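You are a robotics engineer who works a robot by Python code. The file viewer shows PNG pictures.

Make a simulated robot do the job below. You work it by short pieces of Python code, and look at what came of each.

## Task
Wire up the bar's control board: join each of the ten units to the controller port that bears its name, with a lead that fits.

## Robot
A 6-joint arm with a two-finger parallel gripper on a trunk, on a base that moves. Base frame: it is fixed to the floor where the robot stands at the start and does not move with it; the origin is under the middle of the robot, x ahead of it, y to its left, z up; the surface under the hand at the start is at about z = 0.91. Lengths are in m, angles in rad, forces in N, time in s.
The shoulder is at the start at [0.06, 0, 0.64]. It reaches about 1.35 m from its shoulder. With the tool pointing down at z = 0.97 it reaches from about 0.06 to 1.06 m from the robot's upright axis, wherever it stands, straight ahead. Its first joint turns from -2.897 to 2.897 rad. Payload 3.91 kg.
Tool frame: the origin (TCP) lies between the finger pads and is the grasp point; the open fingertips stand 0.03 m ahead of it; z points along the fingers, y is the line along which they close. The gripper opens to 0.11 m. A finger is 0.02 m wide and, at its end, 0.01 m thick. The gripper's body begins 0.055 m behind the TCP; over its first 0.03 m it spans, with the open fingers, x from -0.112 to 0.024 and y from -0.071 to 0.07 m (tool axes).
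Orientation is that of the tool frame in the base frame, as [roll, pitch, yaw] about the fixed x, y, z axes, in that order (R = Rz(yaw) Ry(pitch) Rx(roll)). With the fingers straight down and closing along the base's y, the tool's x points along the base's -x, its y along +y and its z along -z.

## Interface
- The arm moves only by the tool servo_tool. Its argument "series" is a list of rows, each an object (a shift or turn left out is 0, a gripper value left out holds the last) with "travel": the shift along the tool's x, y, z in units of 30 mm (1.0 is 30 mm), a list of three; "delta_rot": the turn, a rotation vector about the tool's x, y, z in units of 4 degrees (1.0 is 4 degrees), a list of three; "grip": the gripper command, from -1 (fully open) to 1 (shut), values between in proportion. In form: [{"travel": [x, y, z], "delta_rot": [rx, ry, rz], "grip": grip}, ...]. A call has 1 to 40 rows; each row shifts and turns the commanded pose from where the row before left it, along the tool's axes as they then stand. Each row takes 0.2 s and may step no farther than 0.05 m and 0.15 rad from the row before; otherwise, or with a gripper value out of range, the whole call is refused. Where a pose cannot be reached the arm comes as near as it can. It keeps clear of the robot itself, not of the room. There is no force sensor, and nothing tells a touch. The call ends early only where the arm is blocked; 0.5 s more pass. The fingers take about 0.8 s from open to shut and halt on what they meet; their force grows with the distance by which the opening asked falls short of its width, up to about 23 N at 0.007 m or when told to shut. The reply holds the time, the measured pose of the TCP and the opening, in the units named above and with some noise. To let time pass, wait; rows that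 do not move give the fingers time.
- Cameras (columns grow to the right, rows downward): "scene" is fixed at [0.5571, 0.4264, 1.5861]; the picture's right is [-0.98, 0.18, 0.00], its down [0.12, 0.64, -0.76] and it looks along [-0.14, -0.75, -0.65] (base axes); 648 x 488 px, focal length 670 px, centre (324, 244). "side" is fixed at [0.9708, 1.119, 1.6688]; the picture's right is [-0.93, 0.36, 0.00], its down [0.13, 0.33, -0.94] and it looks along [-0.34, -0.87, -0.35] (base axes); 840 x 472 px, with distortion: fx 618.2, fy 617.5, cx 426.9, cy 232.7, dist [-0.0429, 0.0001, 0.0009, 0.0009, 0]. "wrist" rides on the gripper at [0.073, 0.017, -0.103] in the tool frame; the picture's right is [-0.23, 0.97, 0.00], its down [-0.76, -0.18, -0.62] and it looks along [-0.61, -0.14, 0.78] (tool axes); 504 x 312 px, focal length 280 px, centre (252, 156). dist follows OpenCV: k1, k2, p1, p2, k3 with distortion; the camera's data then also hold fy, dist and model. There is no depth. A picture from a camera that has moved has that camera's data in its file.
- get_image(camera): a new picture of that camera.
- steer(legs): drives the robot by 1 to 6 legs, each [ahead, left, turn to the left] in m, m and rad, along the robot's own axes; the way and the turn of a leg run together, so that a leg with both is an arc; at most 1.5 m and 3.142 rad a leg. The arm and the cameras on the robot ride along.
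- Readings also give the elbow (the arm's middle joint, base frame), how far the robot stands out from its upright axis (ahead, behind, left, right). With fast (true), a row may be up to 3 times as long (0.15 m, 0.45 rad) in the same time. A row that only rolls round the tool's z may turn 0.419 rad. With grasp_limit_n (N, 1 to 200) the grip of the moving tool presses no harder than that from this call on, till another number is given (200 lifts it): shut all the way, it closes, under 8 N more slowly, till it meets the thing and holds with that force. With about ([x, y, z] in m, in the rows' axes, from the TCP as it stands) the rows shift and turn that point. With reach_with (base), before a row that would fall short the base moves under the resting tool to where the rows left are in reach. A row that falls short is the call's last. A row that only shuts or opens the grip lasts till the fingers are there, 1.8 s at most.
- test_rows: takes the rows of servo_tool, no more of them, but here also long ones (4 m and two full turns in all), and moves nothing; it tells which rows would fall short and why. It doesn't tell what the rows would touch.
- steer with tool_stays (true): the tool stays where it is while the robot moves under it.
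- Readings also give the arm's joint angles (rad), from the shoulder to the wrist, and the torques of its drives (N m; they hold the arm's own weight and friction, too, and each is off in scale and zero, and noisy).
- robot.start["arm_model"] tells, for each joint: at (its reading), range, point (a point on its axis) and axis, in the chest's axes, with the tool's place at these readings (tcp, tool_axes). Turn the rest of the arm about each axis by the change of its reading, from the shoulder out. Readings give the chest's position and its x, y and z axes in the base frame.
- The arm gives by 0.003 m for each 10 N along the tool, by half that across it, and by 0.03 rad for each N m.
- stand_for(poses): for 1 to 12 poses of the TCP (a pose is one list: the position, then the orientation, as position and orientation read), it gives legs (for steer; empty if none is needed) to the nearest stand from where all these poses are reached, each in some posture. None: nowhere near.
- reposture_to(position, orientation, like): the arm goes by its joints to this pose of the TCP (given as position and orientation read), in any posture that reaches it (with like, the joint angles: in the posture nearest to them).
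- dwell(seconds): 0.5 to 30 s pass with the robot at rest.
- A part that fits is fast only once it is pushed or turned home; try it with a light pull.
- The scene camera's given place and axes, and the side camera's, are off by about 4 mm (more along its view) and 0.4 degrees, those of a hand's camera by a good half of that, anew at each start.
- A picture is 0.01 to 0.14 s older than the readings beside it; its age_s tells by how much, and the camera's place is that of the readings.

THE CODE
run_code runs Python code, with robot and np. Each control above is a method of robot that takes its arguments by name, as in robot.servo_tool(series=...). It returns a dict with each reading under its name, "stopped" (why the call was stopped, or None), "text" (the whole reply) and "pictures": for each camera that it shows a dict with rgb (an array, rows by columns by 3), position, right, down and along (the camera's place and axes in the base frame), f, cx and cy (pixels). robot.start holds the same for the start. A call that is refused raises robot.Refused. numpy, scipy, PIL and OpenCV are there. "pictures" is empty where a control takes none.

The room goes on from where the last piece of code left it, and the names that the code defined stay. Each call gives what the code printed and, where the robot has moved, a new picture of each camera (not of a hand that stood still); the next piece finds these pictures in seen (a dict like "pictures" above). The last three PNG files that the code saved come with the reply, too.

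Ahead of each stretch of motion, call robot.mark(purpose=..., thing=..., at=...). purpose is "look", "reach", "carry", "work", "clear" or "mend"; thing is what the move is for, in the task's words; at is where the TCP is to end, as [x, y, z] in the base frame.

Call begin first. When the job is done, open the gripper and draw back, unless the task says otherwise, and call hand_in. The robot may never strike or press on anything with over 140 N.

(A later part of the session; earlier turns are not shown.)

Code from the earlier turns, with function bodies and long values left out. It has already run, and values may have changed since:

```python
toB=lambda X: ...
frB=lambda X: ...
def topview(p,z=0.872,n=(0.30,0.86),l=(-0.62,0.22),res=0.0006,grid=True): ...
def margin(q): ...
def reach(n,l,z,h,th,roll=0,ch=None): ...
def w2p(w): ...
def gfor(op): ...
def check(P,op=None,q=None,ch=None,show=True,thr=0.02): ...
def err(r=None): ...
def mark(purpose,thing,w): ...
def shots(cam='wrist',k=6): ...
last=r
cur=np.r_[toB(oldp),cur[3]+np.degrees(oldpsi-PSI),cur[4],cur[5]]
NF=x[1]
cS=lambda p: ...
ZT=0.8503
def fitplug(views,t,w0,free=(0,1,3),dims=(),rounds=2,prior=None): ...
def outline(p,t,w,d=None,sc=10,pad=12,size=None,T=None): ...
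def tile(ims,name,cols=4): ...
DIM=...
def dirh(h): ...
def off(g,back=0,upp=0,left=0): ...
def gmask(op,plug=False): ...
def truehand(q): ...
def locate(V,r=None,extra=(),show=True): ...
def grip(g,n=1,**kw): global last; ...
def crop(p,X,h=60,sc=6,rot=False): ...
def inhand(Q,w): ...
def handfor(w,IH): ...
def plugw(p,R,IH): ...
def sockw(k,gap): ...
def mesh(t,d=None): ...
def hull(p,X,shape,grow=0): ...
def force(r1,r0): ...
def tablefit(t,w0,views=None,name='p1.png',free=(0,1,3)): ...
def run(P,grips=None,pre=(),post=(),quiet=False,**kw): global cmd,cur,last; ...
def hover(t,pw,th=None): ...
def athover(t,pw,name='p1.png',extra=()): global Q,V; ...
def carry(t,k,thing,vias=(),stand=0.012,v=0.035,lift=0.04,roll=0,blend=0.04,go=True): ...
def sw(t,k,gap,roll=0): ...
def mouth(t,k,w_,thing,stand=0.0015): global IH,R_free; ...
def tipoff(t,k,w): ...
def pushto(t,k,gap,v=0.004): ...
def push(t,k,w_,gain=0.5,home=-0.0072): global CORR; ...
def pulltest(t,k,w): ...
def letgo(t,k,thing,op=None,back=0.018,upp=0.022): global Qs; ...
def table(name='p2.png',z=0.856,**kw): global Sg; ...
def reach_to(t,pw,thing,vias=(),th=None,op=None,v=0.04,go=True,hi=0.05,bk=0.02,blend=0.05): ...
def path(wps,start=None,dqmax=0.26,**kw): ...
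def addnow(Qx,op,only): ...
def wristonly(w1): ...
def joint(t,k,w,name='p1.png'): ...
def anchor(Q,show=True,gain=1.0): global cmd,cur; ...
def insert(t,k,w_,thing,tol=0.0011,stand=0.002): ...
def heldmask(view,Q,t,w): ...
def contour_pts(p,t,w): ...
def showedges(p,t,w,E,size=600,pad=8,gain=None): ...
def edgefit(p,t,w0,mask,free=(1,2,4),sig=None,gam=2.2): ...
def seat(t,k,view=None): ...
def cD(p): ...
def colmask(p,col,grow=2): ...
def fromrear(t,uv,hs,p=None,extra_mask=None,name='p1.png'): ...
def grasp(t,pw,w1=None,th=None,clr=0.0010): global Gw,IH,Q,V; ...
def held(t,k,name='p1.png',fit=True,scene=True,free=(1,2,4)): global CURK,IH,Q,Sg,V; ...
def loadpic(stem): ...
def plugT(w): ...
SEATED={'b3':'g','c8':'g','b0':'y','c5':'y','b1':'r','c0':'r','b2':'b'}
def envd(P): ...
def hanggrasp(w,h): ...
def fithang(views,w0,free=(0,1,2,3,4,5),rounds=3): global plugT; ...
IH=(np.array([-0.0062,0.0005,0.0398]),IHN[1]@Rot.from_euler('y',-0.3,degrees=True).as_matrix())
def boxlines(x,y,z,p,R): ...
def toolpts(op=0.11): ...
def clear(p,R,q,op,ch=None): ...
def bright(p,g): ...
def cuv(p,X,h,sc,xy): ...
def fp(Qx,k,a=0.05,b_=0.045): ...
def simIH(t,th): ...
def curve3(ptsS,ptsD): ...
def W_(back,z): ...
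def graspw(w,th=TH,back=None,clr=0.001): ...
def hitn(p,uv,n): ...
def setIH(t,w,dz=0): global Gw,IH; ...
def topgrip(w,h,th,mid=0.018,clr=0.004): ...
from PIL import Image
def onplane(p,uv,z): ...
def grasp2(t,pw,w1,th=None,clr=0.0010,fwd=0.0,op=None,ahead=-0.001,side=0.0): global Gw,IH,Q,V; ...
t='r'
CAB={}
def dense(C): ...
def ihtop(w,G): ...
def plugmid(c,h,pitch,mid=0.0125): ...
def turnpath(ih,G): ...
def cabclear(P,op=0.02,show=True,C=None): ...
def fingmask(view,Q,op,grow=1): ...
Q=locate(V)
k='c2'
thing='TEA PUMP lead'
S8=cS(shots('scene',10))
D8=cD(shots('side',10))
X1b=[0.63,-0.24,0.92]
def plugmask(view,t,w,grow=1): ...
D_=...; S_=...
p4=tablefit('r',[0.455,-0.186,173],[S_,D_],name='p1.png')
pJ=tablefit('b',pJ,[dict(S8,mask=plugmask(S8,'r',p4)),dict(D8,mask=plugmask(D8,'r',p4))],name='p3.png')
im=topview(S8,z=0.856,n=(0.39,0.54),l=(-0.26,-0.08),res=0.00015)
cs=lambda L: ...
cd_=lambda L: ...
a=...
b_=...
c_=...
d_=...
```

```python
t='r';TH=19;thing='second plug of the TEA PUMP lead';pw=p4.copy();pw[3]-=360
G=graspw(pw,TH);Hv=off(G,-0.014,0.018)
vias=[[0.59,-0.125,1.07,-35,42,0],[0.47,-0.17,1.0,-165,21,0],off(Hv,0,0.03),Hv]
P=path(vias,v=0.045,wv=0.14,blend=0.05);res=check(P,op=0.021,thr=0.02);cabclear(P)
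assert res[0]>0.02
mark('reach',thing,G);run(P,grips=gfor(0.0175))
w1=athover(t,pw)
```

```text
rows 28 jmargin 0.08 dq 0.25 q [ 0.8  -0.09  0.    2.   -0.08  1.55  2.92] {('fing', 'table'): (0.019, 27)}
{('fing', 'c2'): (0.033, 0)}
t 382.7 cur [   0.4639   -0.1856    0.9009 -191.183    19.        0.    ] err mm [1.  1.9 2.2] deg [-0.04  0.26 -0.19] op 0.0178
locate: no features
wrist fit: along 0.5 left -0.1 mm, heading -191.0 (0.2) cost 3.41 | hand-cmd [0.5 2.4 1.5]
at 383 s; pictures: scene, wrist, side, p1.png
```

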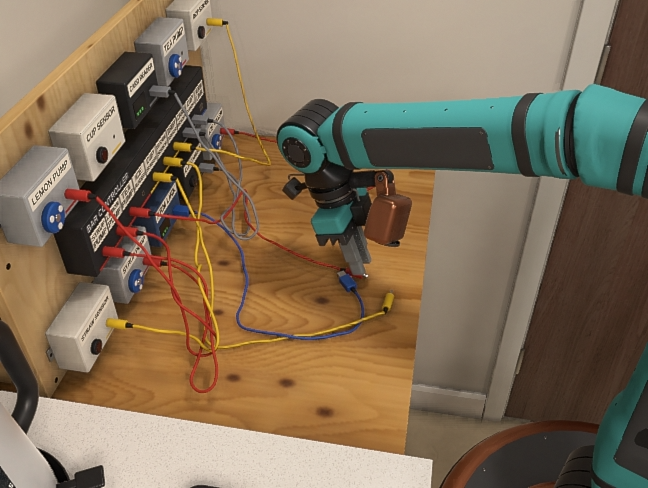

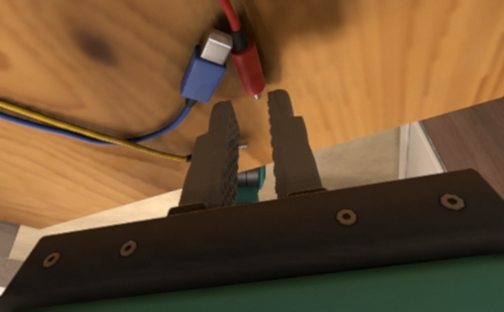

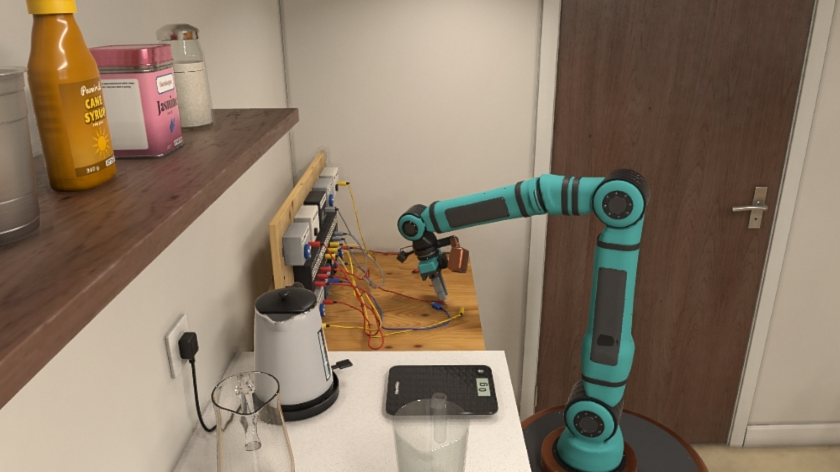

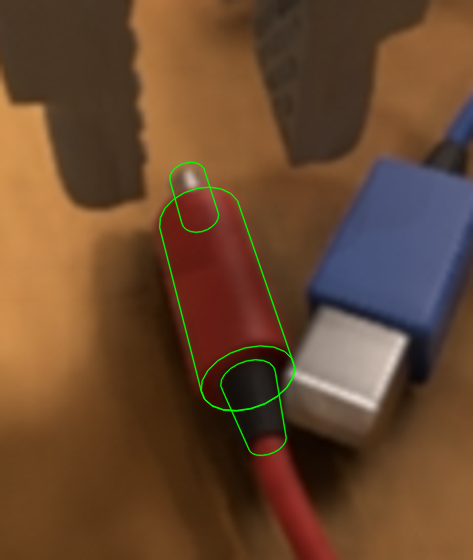

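```python
anchor(Q,False);w=pw.copy();w[:3]=0.5*(pw[:3]+w1[:3]);G=graspw(w,TH,clr=0.0012)
P=path([off(G,-0.018,0.014),off(G,-0.018,0.001),G],v=0.010,blend=0.004);check(P,thr=0.002);run(P)
V=shots();Q=locate(V);Q['mask']=gmask(last['opening'])
w2,_,c_=fitplug([Q],t,w,free=(0,1,3),rounds=2);p,R=truehand(Q);print(w2,c_)
for s in(1,-1):
    X=toB(p+R@[0.01,s*last['opening']/2,0.03]);d=X-w2[:3];print(s,'along %.1f left %.1f up %.1f'%(d@dirh(w2[3])*1e3,d@dirh(w2[3]+90)*1e3,(X[2]-ZT)*1e3))
tile([outline(Q,t,w2,size=560,pad=40)[::-1,::-1]],'p1.png',1)
```

```text
rows 6 jmargin 0.08 dq 0.02 q [ 0.79 -0.06  0.    2.01 -0.08  1.52  2.93] {('fing', 'table'): (0.0012, 5)}
t 384.2 cur [   0.4774   -0.1883    0.8831 -191.183    19.        0.    ] err mm [ 1.5 -1.2  0.1] deg [ 0.08 -0.05 -0.13] op 0.0178
locate: no features
[   0.4548   -0.1849    0.8563 -190.1272    0.        0.    ] 3.7760562877360213
1 along -22.5 left 9.3 up 1.2
-1 along -22.9 left -8.5 up 1.2
at 384 s; pictures: scene, wrist, side, p1.png
```

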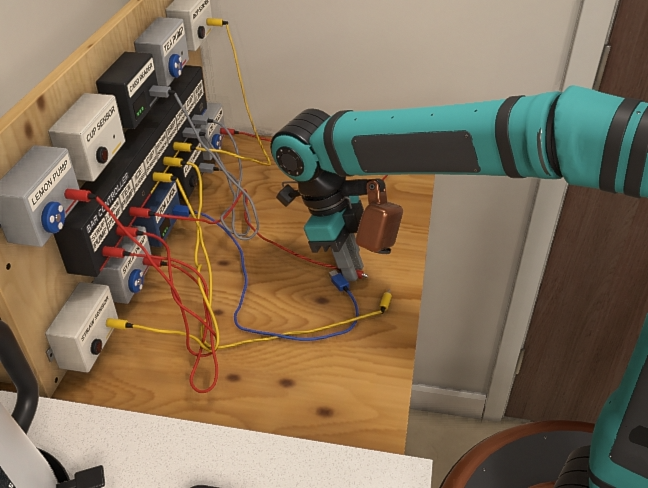

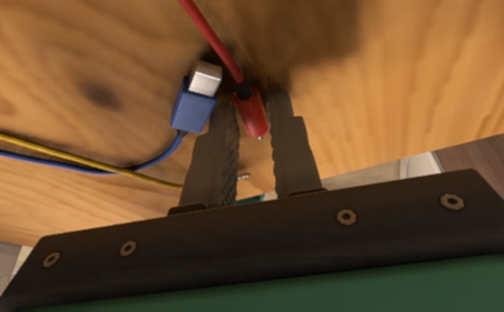

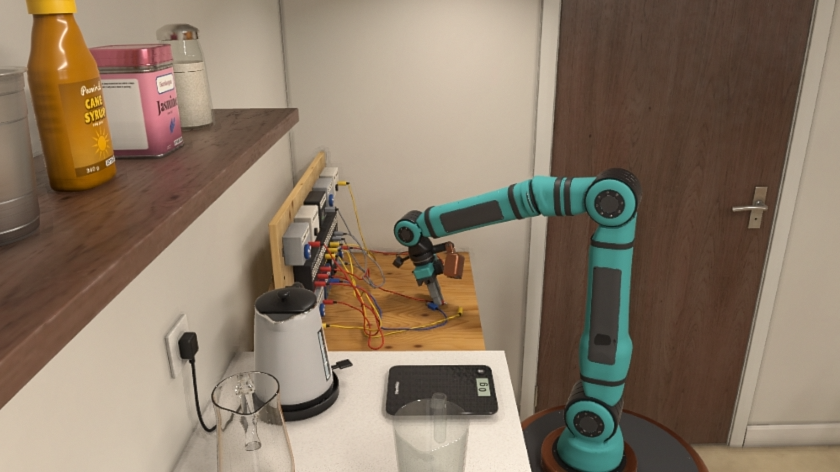

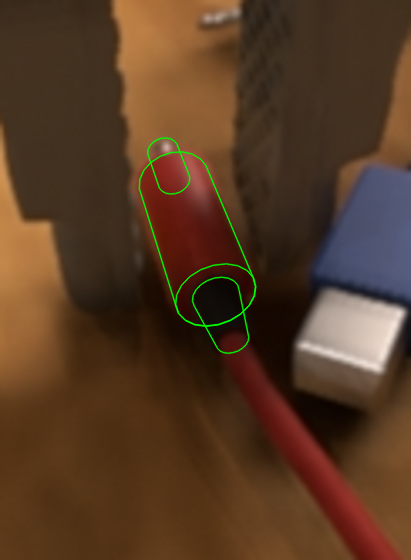

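```python
run(np.zeros((0,6)),post=[{'grip':1.0}]);V=shots();Q=locate(V);anchor(Q,False);setIH(t,w2,dz=-0.0004)
assert abs(last['opening']-0.012)<0.001
k='t3';thing='TEA PUMP lead'
A=handfor(sockw(k,DIM[t]['tl']+0.016),IH);print(A)
W=[off(cur,0,0.04),[0.515,-0.205,0.98,-140,TH,0],[0.56,-0.27,1.04,-70,TH,0],[0.615,-0.335,1.085,-20,TH,0]]
P=path(W,v=0.03,wv=0.13,blend=0.04);res=check(P,thr=0.02);cabclear(P)
for w in P[::3]:
    p,R=w2p(w);pl=plugw(p,R,IH);re=pl[:3]-0.035*dirh(pl[3]);print(w.round(3),'to b3 %.3f c2 %.3f wrap %.3f'%tuple(np.linalg.norm(re-x) for x in([0.752,-0.377,0.897],[0.752,-0.11,0.996],[0.666,-0.256,0.90])))
```

```text
t 384.9 cur [   0.4774   -0.1883    0.8831 -191.183    19.        0.    ] err mm [ 1.6 -0.8 -0.2] deg [ 0.08 -0.05 -0.13] op 0.0117
locate: no features
in hand [-0.0134  0.0006  0.0318] opening 0.0117
[   0.7399   -0.3775    1.1458 -359.9997   18.7085    0.    ]
rows 27 jmargin 0.08 dq 0.16 q [ 0.96  0.01  0.    1.56  0.08  1.25 -0.25] {('fing', 'table'): (0.011, 0)}
{}
[   0.477   -0.189    0.893 -191.248   19.009   -0.051] to b3 0.323 c2 0.304 wrap 0.191
[   0.488   -0.194    0.939 -176.331   19.006   -0.036] to b3 0.312 c2 0.278 wrap 0.178
[   0.504   -0.2      0.964 -154.698   19.002   -0.015] to b3 0.301 c2 0.258 wrap 0.167
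[   0.519   -0.212    0.986 -133.066   19.      -0.   ] to b3 0.290 c2 0.245 wrap 0.160
[   0.533   -0.232    1.004 -111.433   19.       0.   ] to b3 0.277 c2 0.241 wrap 0.154
[  0.547  -0.252   1.023 -89.801  19.      0.   ] to b3 0.266 c2 0.242 wrap 0.154
[  0.563  -0.273   1.042 -68.168  19.      0.   ] to b3 0.255 c2 0.246 wrap 0.158
[  0.586  -0.301   1.061 -46.536  19.      0.   ] to b3 0.238 c2 0.254 wrap 0.165
[  0.608  -0.327   1.08  -26.057  19.      0.   ] to b3 0.227 c2 0.268 wrap 0.181
at 385 s; pictures: scene, wrist, side
```

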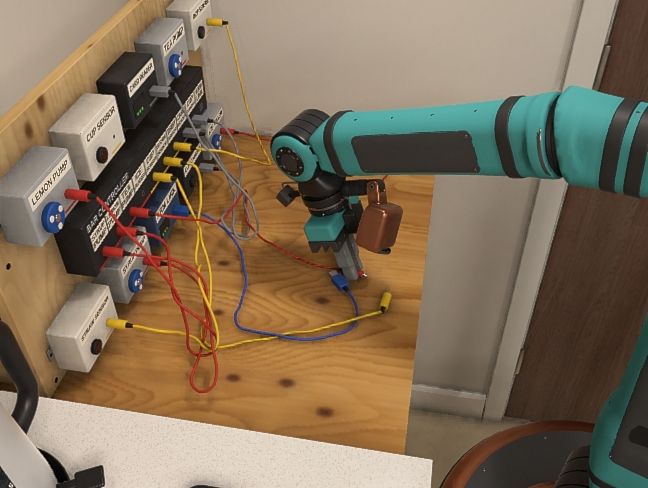

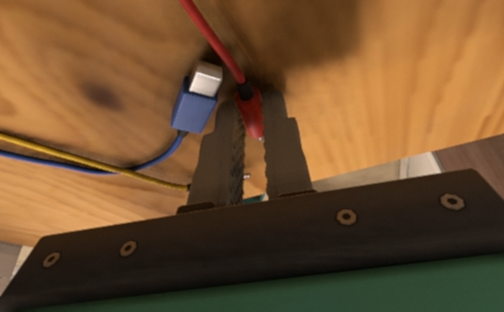

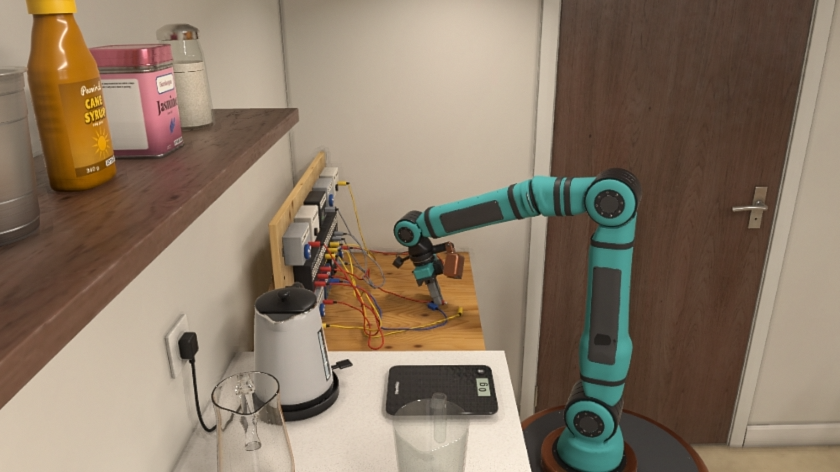

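```python
A[3]=0;mark('carry',thing,A);run(P)
S8=cS(shots('scene',8));D8=cD(shots('side',8));Sg,Dg=S8,D8
X1b=[0.66,-0.28,0.99]
Image.fromarray(crop(S8,frB(X1b),110,5)).save('p2.png');Image.fromarray(crop(D8,frB(X1b),60,9)).save('p3.png')
```

```text
t 390.8 cur [  0.615  -0.335   1.085 -20.     19.      0.   ] err mm [-0.1  0.1  0.2] deg [0.4  0.2  0.02] op 0.0117
at 391 s; pictures: scene, wrist, side, p2.png, p3.png
```

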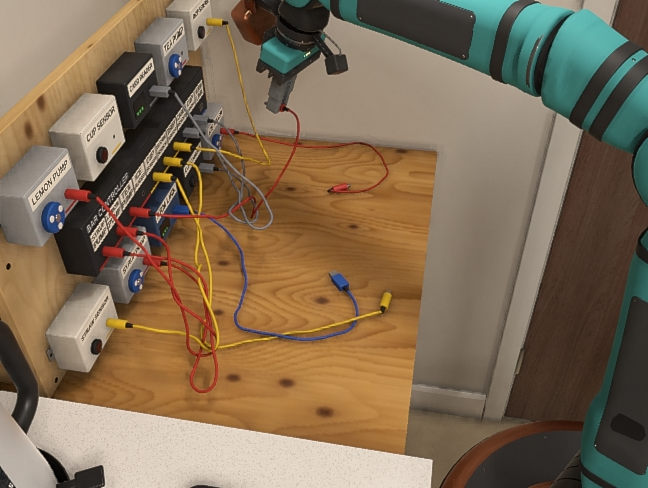

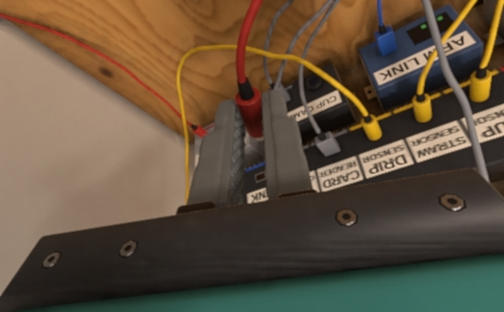

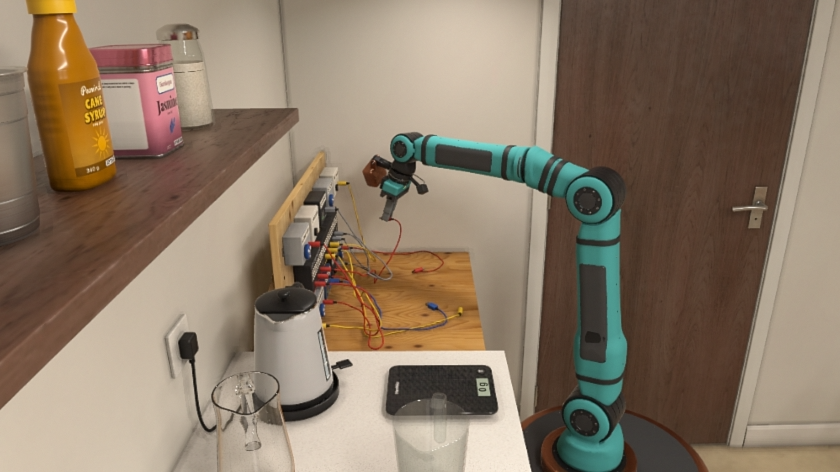

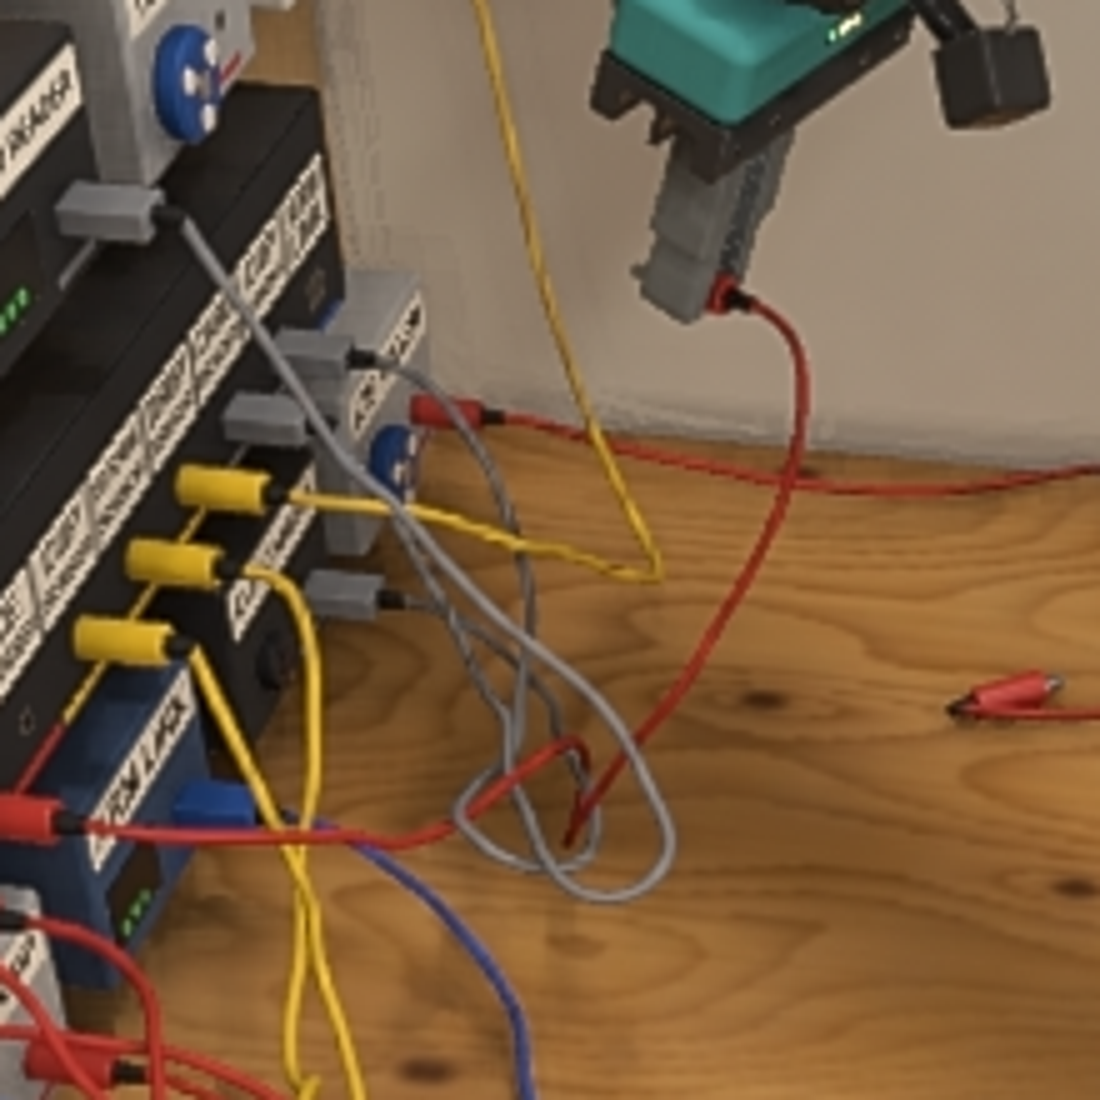

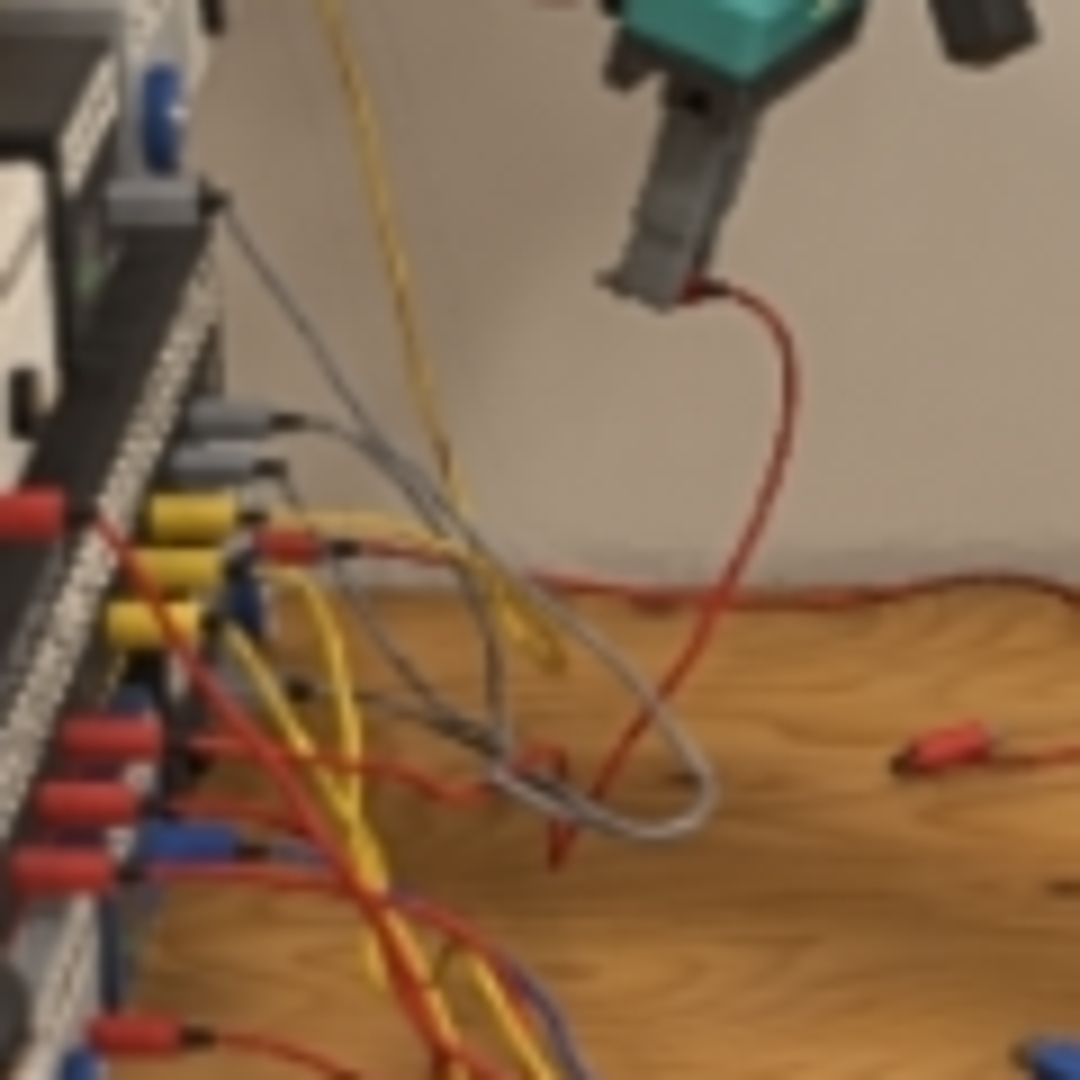

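```python
P=path([off(A,0.03,0),A],v=0.03,blend=0.03);res=check(P,thr=0.012);run(P)
w_=held(t,k)
Image.fromarray(fp(Q,k)).save('p2.png')
X1b=[0.69,-0.28,1.0];Image.fromarray(crop(Sg,frB(X1b),110,4)).save('p3.png')
```

```text
rows 8 jmargin 0.53 dq 0.09 q [ 0.94  0.27  0.    1.12  0.17  1.47 -0.56] {}
t 393.0 cur [ 0.7399 -0.3775  1.1458  0.     18.7085  0.    ] err mm [-0.8 -3.1  0.4] deg [ 0.41 -0.37 -0.01] op 0.0117
locate: 19 feats, med 0.10 px, shift from readings [-0.6  1.1 -0.6] [-0.04 -0.01  0.01]
shading fit [ 0.   -0.05 -0.15  0.   -0.17  0.  ] cost 1.58
edge fit    [ 0.    0.06 -0.16  0.   -0.23  0.  ] {'front': 8, 'rear': 2, 'rel': 16} 0.20
edge fit    [ 0.    0.13  0.35  0.   -0.11  0.  ] {'front': 7, 'rear': 8, 'rel': 16} 0.44
gap of body 25.5 mm; tip off socket l,z [-0.7  -0.23] yaw,pitch,roll [-0.01  0.3   0.42] | hand-cmd [-0.7 -0.9 -0.2]
at 393 s; pictures: scene, wrist, side, p1.png, p2.png, p3.png
```

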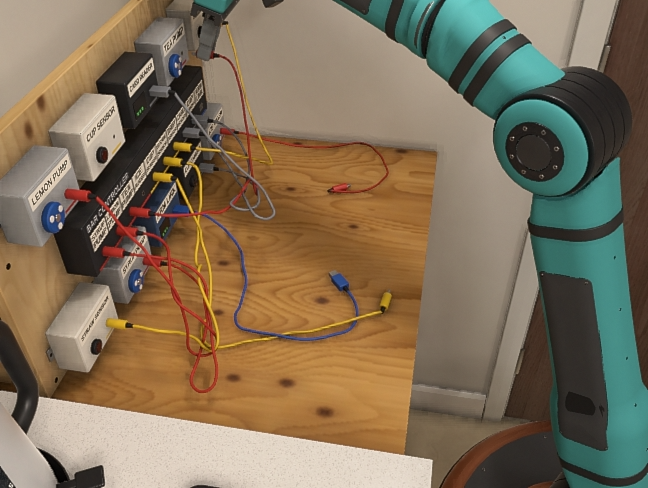

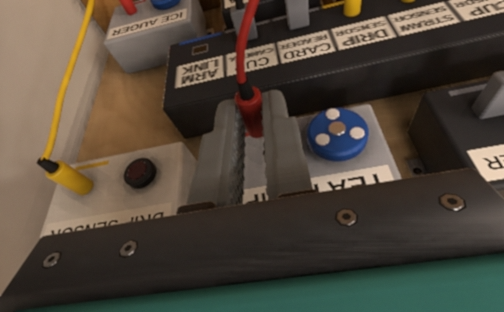

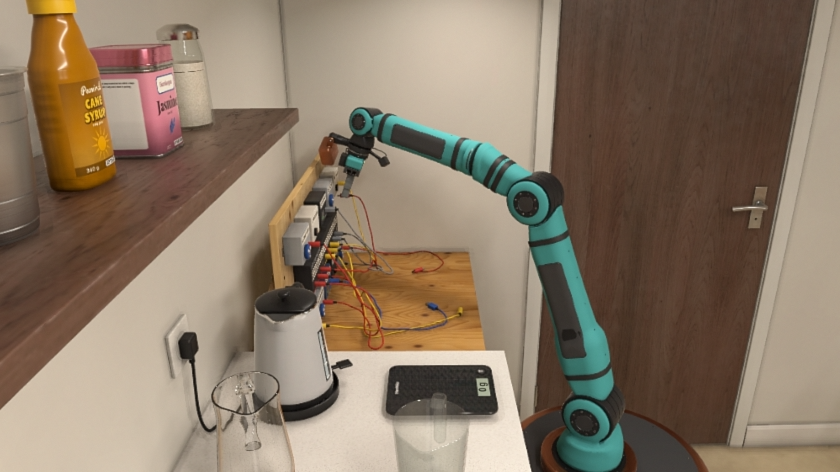

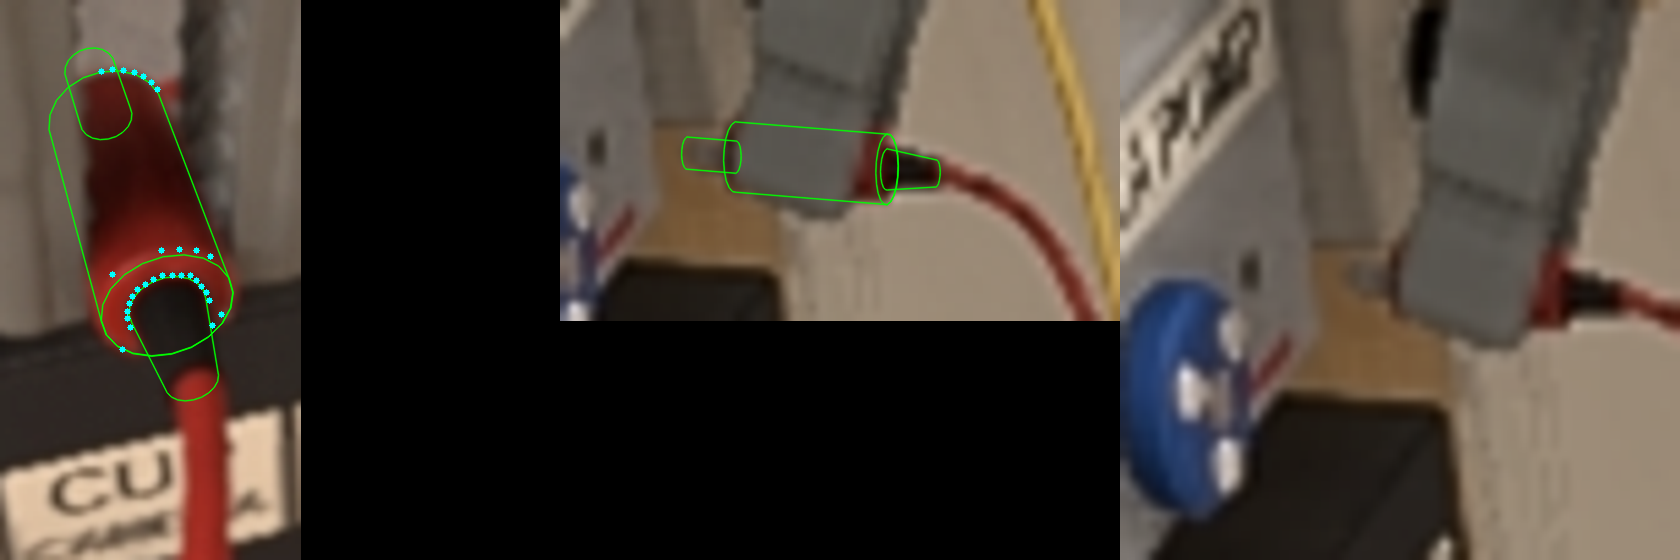

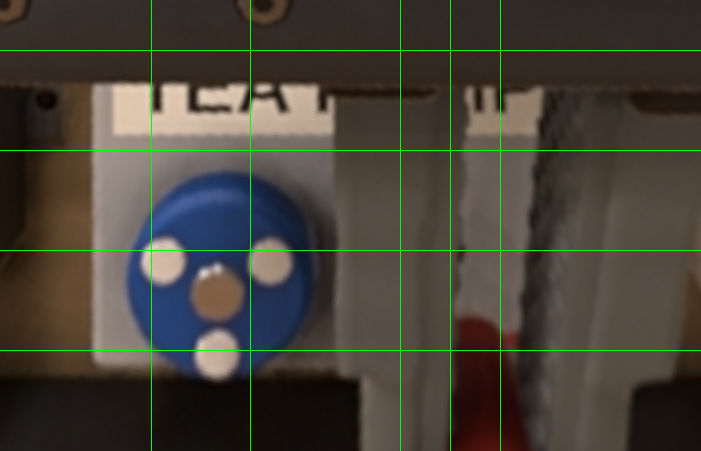

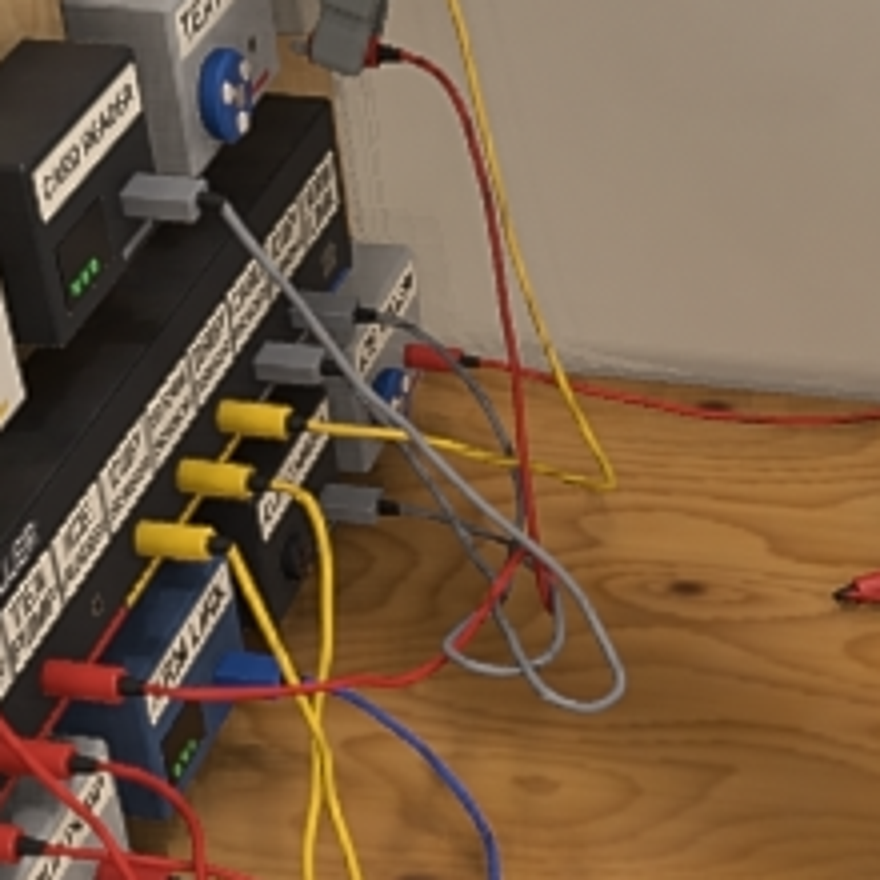

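```python
w_=insert(t,k,w_,thing)
```

```text
rows 5 jmargin 0.53 dq 0.01 q [ 0.93  0.29  0.    1.09  0.17  1.48 -0.55] {}
t 394.4 cur [ 0.7538 -0.3775  1.146   0.0015 18.8759 -0.    ] err mm [ 0.7 -0.1  0.3] deg [-0.14  0.31 -0.03] op 0.0117
locate: 13 feats, med 0.09 px, shift from readings [-1.  -0.3 -0.6] [-0.12  0.    0.01]
gap of body 11.2 mm; tip off socket l,z [-0.32 -0.  ] yaw,pitch,roll [-0.03 -0.13 -0.11] | hand-cmd [-0.1 -0.3  0.1]
  pushed to 0.0024999999999999996 force [ 6.8 -3.8  0.9]
locate: 9 feats, med 0.27 px, shift from readings [ 4.6  1.8 -1. ] [ 0.65 -0.43 -0.67]
gap of body 1.5 mm; tip off socket l,z [ 1.8  -2.68] yaw,pitch,roll [ 0.24 -1.48 -0.49] | hand-cmd [ 1.6  1.7 -1.9]
  pushed to -0.0072 force [24.7 -5.7  3.8]
locate: 5 feats, med 0.21 px, shift from readings [ 1.6  0.7 -0.5] [ 0.28 -0.1  -0.25]
gap of body -1.9 mm; tip off socket l,z [ 0.8  -0.78] yaw,pitch,roll [ 0.23 -0.75 -0.22] | hand-cmd [-5.   0.6 -0.4]
at 397 s; pictures: scene, wrist, side, p1.png
```

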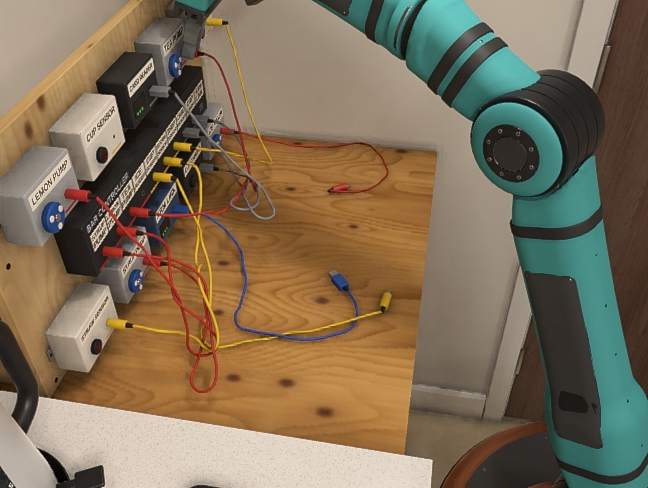

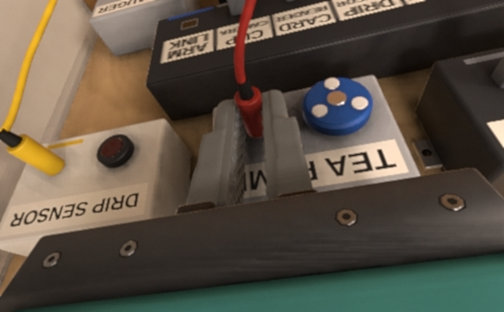

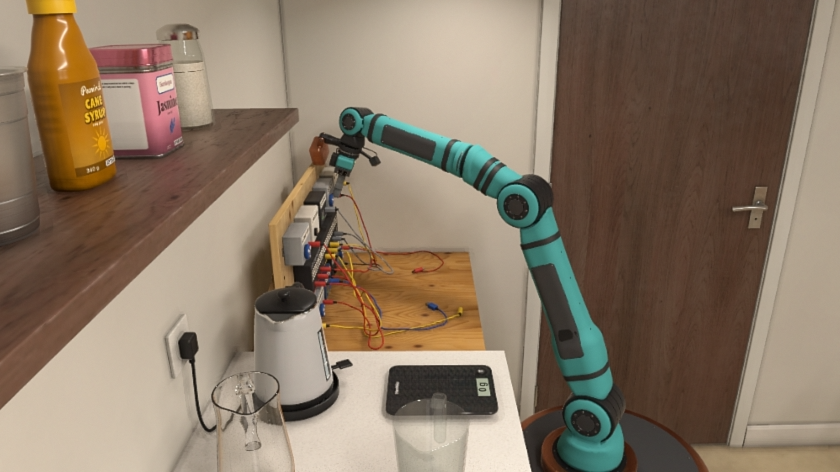

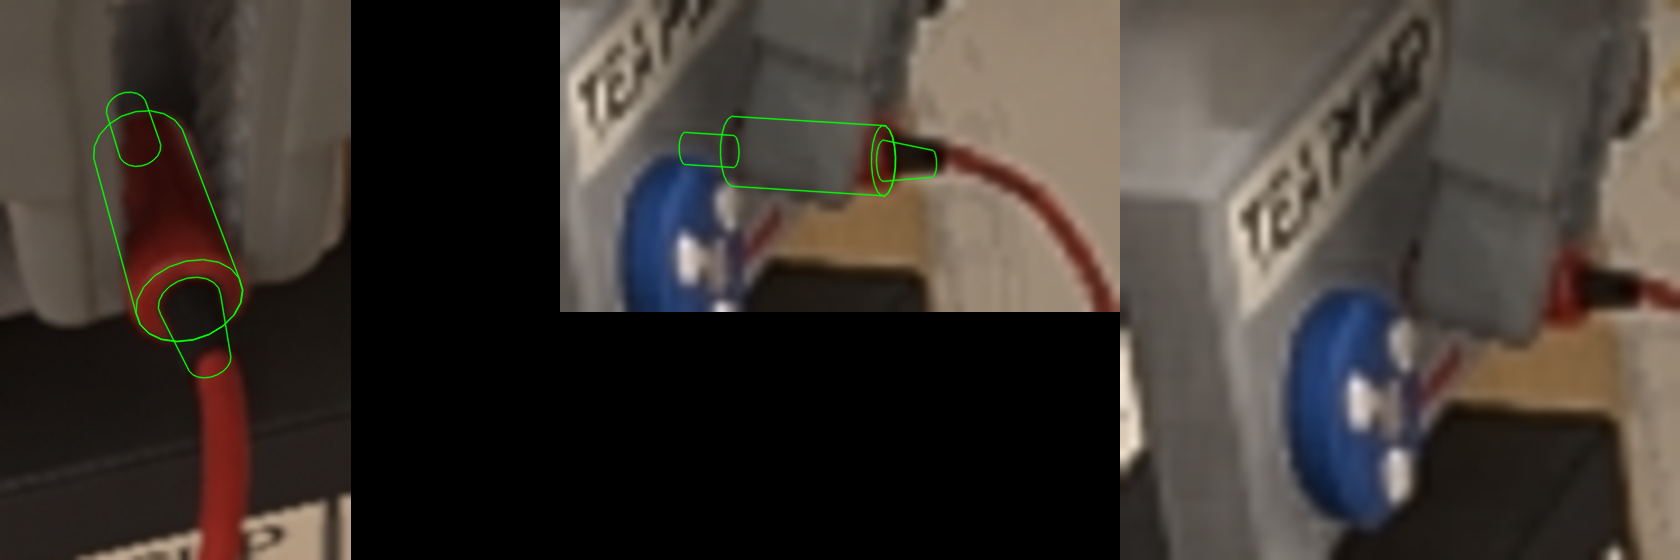

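```python
pa=toB(np.array(last['position']));w_[0]=NF-0.0003
ok=pulltest(t,k,w_);pb=toB(np.array(last['position']));print(ok,'readings moved',((pb-pa)*1e3).round(1),'err',err())
```

```text
pull: force [-4.1 -1.2 -4.6]
locate: 5 feats, med 0.34 px, shift from readings [ 3.5  1.4 -0.9] [ 0.57 -0.22 -0.48]
gap of body -3.2 mm; tip off socket l,z [ 1.38 -1.82] yaw,pitch,roll [ 0.23 -0.53 -0.4 ] | hand-cmd [ 5.2  1.4 -1.5]
  came out by -3.46 mm
True readings moved [-0.2  0.  -0.2] err (array([2.3512, 0.1071, 0.4728]), array([-0.032 , -0.089 ,  0.1251]))
at 398 s; pictures: scene, wrist, side, p0.png
```

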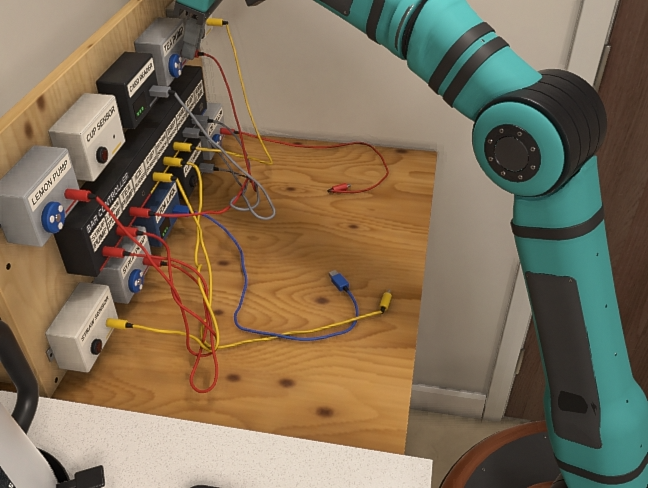

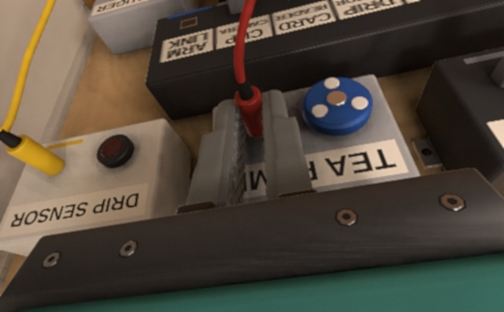

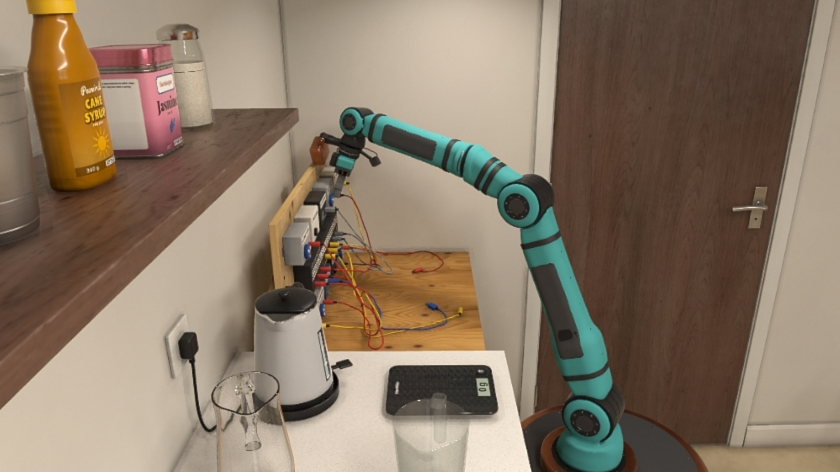

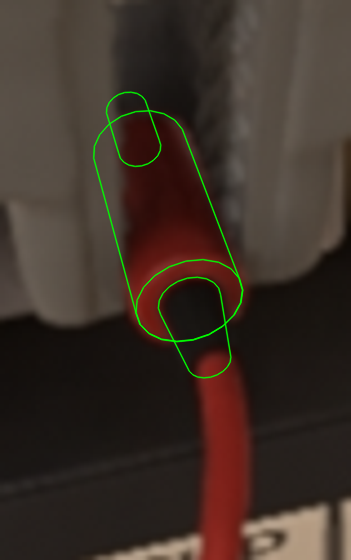

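```python
letgo(t,k,thing,0.019,back=0.028,upp=0.03);SEATED[k]=t;CURK=None
table();S8=cS(shots('scene',10));D8=cD(shots('side',10));Sg,Dg=S8,D8
tile([outline(S8,'r',sockw('t3',0),size=500),outline(D8,'r',sockw('t3',0),size=500)],'p3.png',2)
```

```text
locate: 11 feats, med 0.13 px, shift from readings [-0.7  0.5 -1.3] [-0.06  0.05 -0.09]
seated plug off [ 0.    0.05 -0.32 -0.12  0.1   0.  ] cost 1.30
at 400 s; pictures: scene, wrist, side, p1.png, p2.png, p3.png
```

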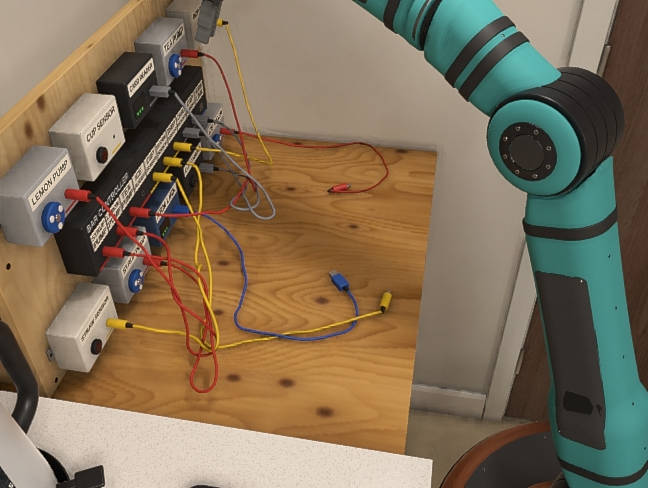

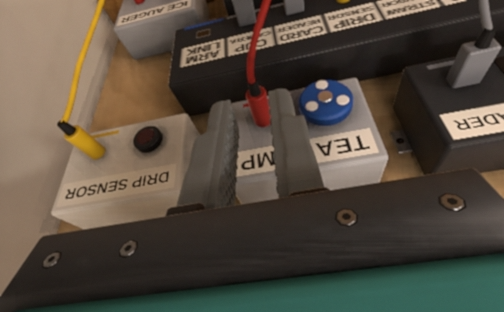

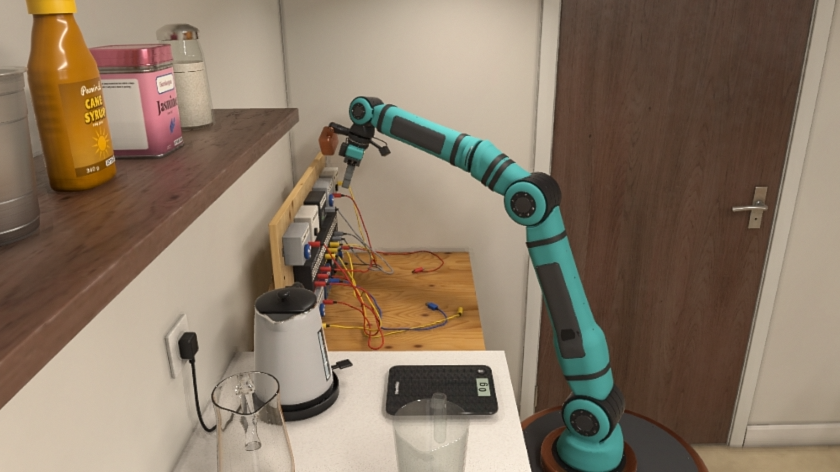

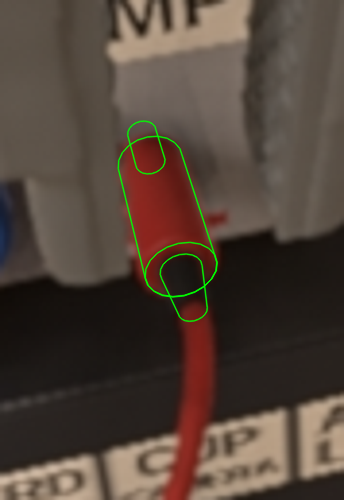

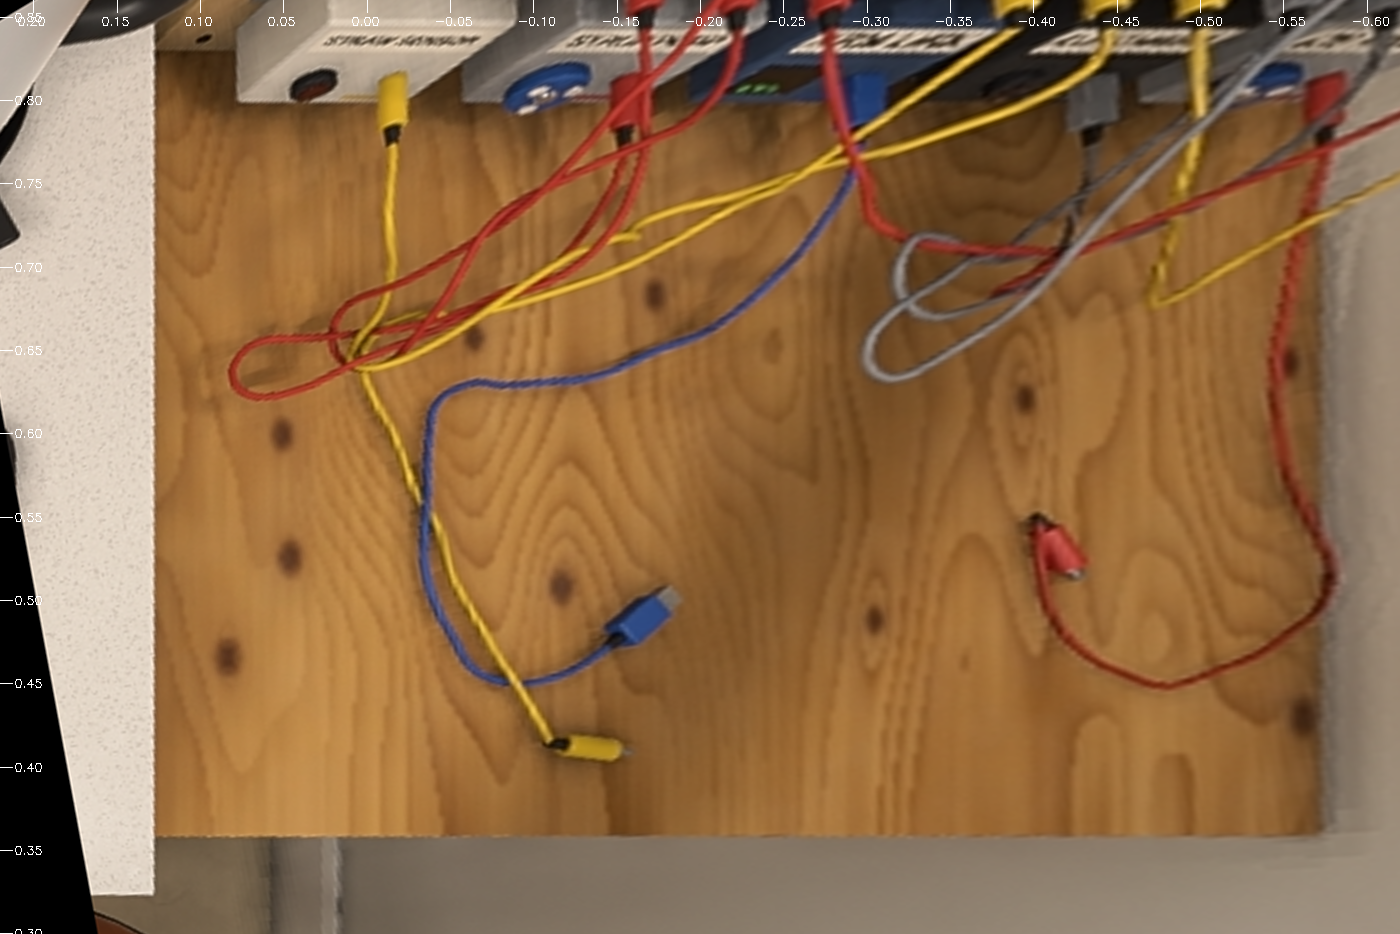

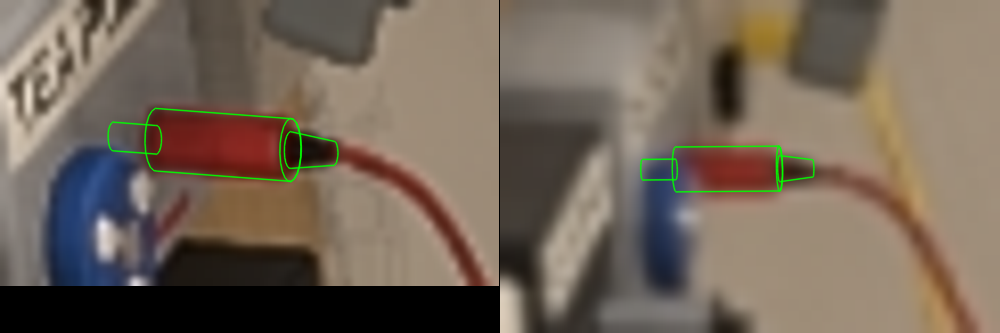

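```python
p2=tablefit('r',[0.52,-0.423,-150],[S8,D8],name=None)
a=topview(S8,z=0.854,n=(0.42,0.60),l=(-0.59,-0.35),res=0.0002)
Image.fromarray(a).save('p1.png') if isinstance(a,np.ndarray) else a.save('p1.png')
X1b=[0.68,-0.33,1.0]
Image.fromarray(crop(S8,frB(X1b),110,5)).save('p2.png');Image.fromarray(crop(D8,frB(X1b),60,9)).save('p3.png')
```

```text
plug r [   0.5195   -0.4199    0.8563 -146.8504    0.        0.    ] cost 3.29
at 400 s; pictures: p1.png, p2.png, p3.png
```

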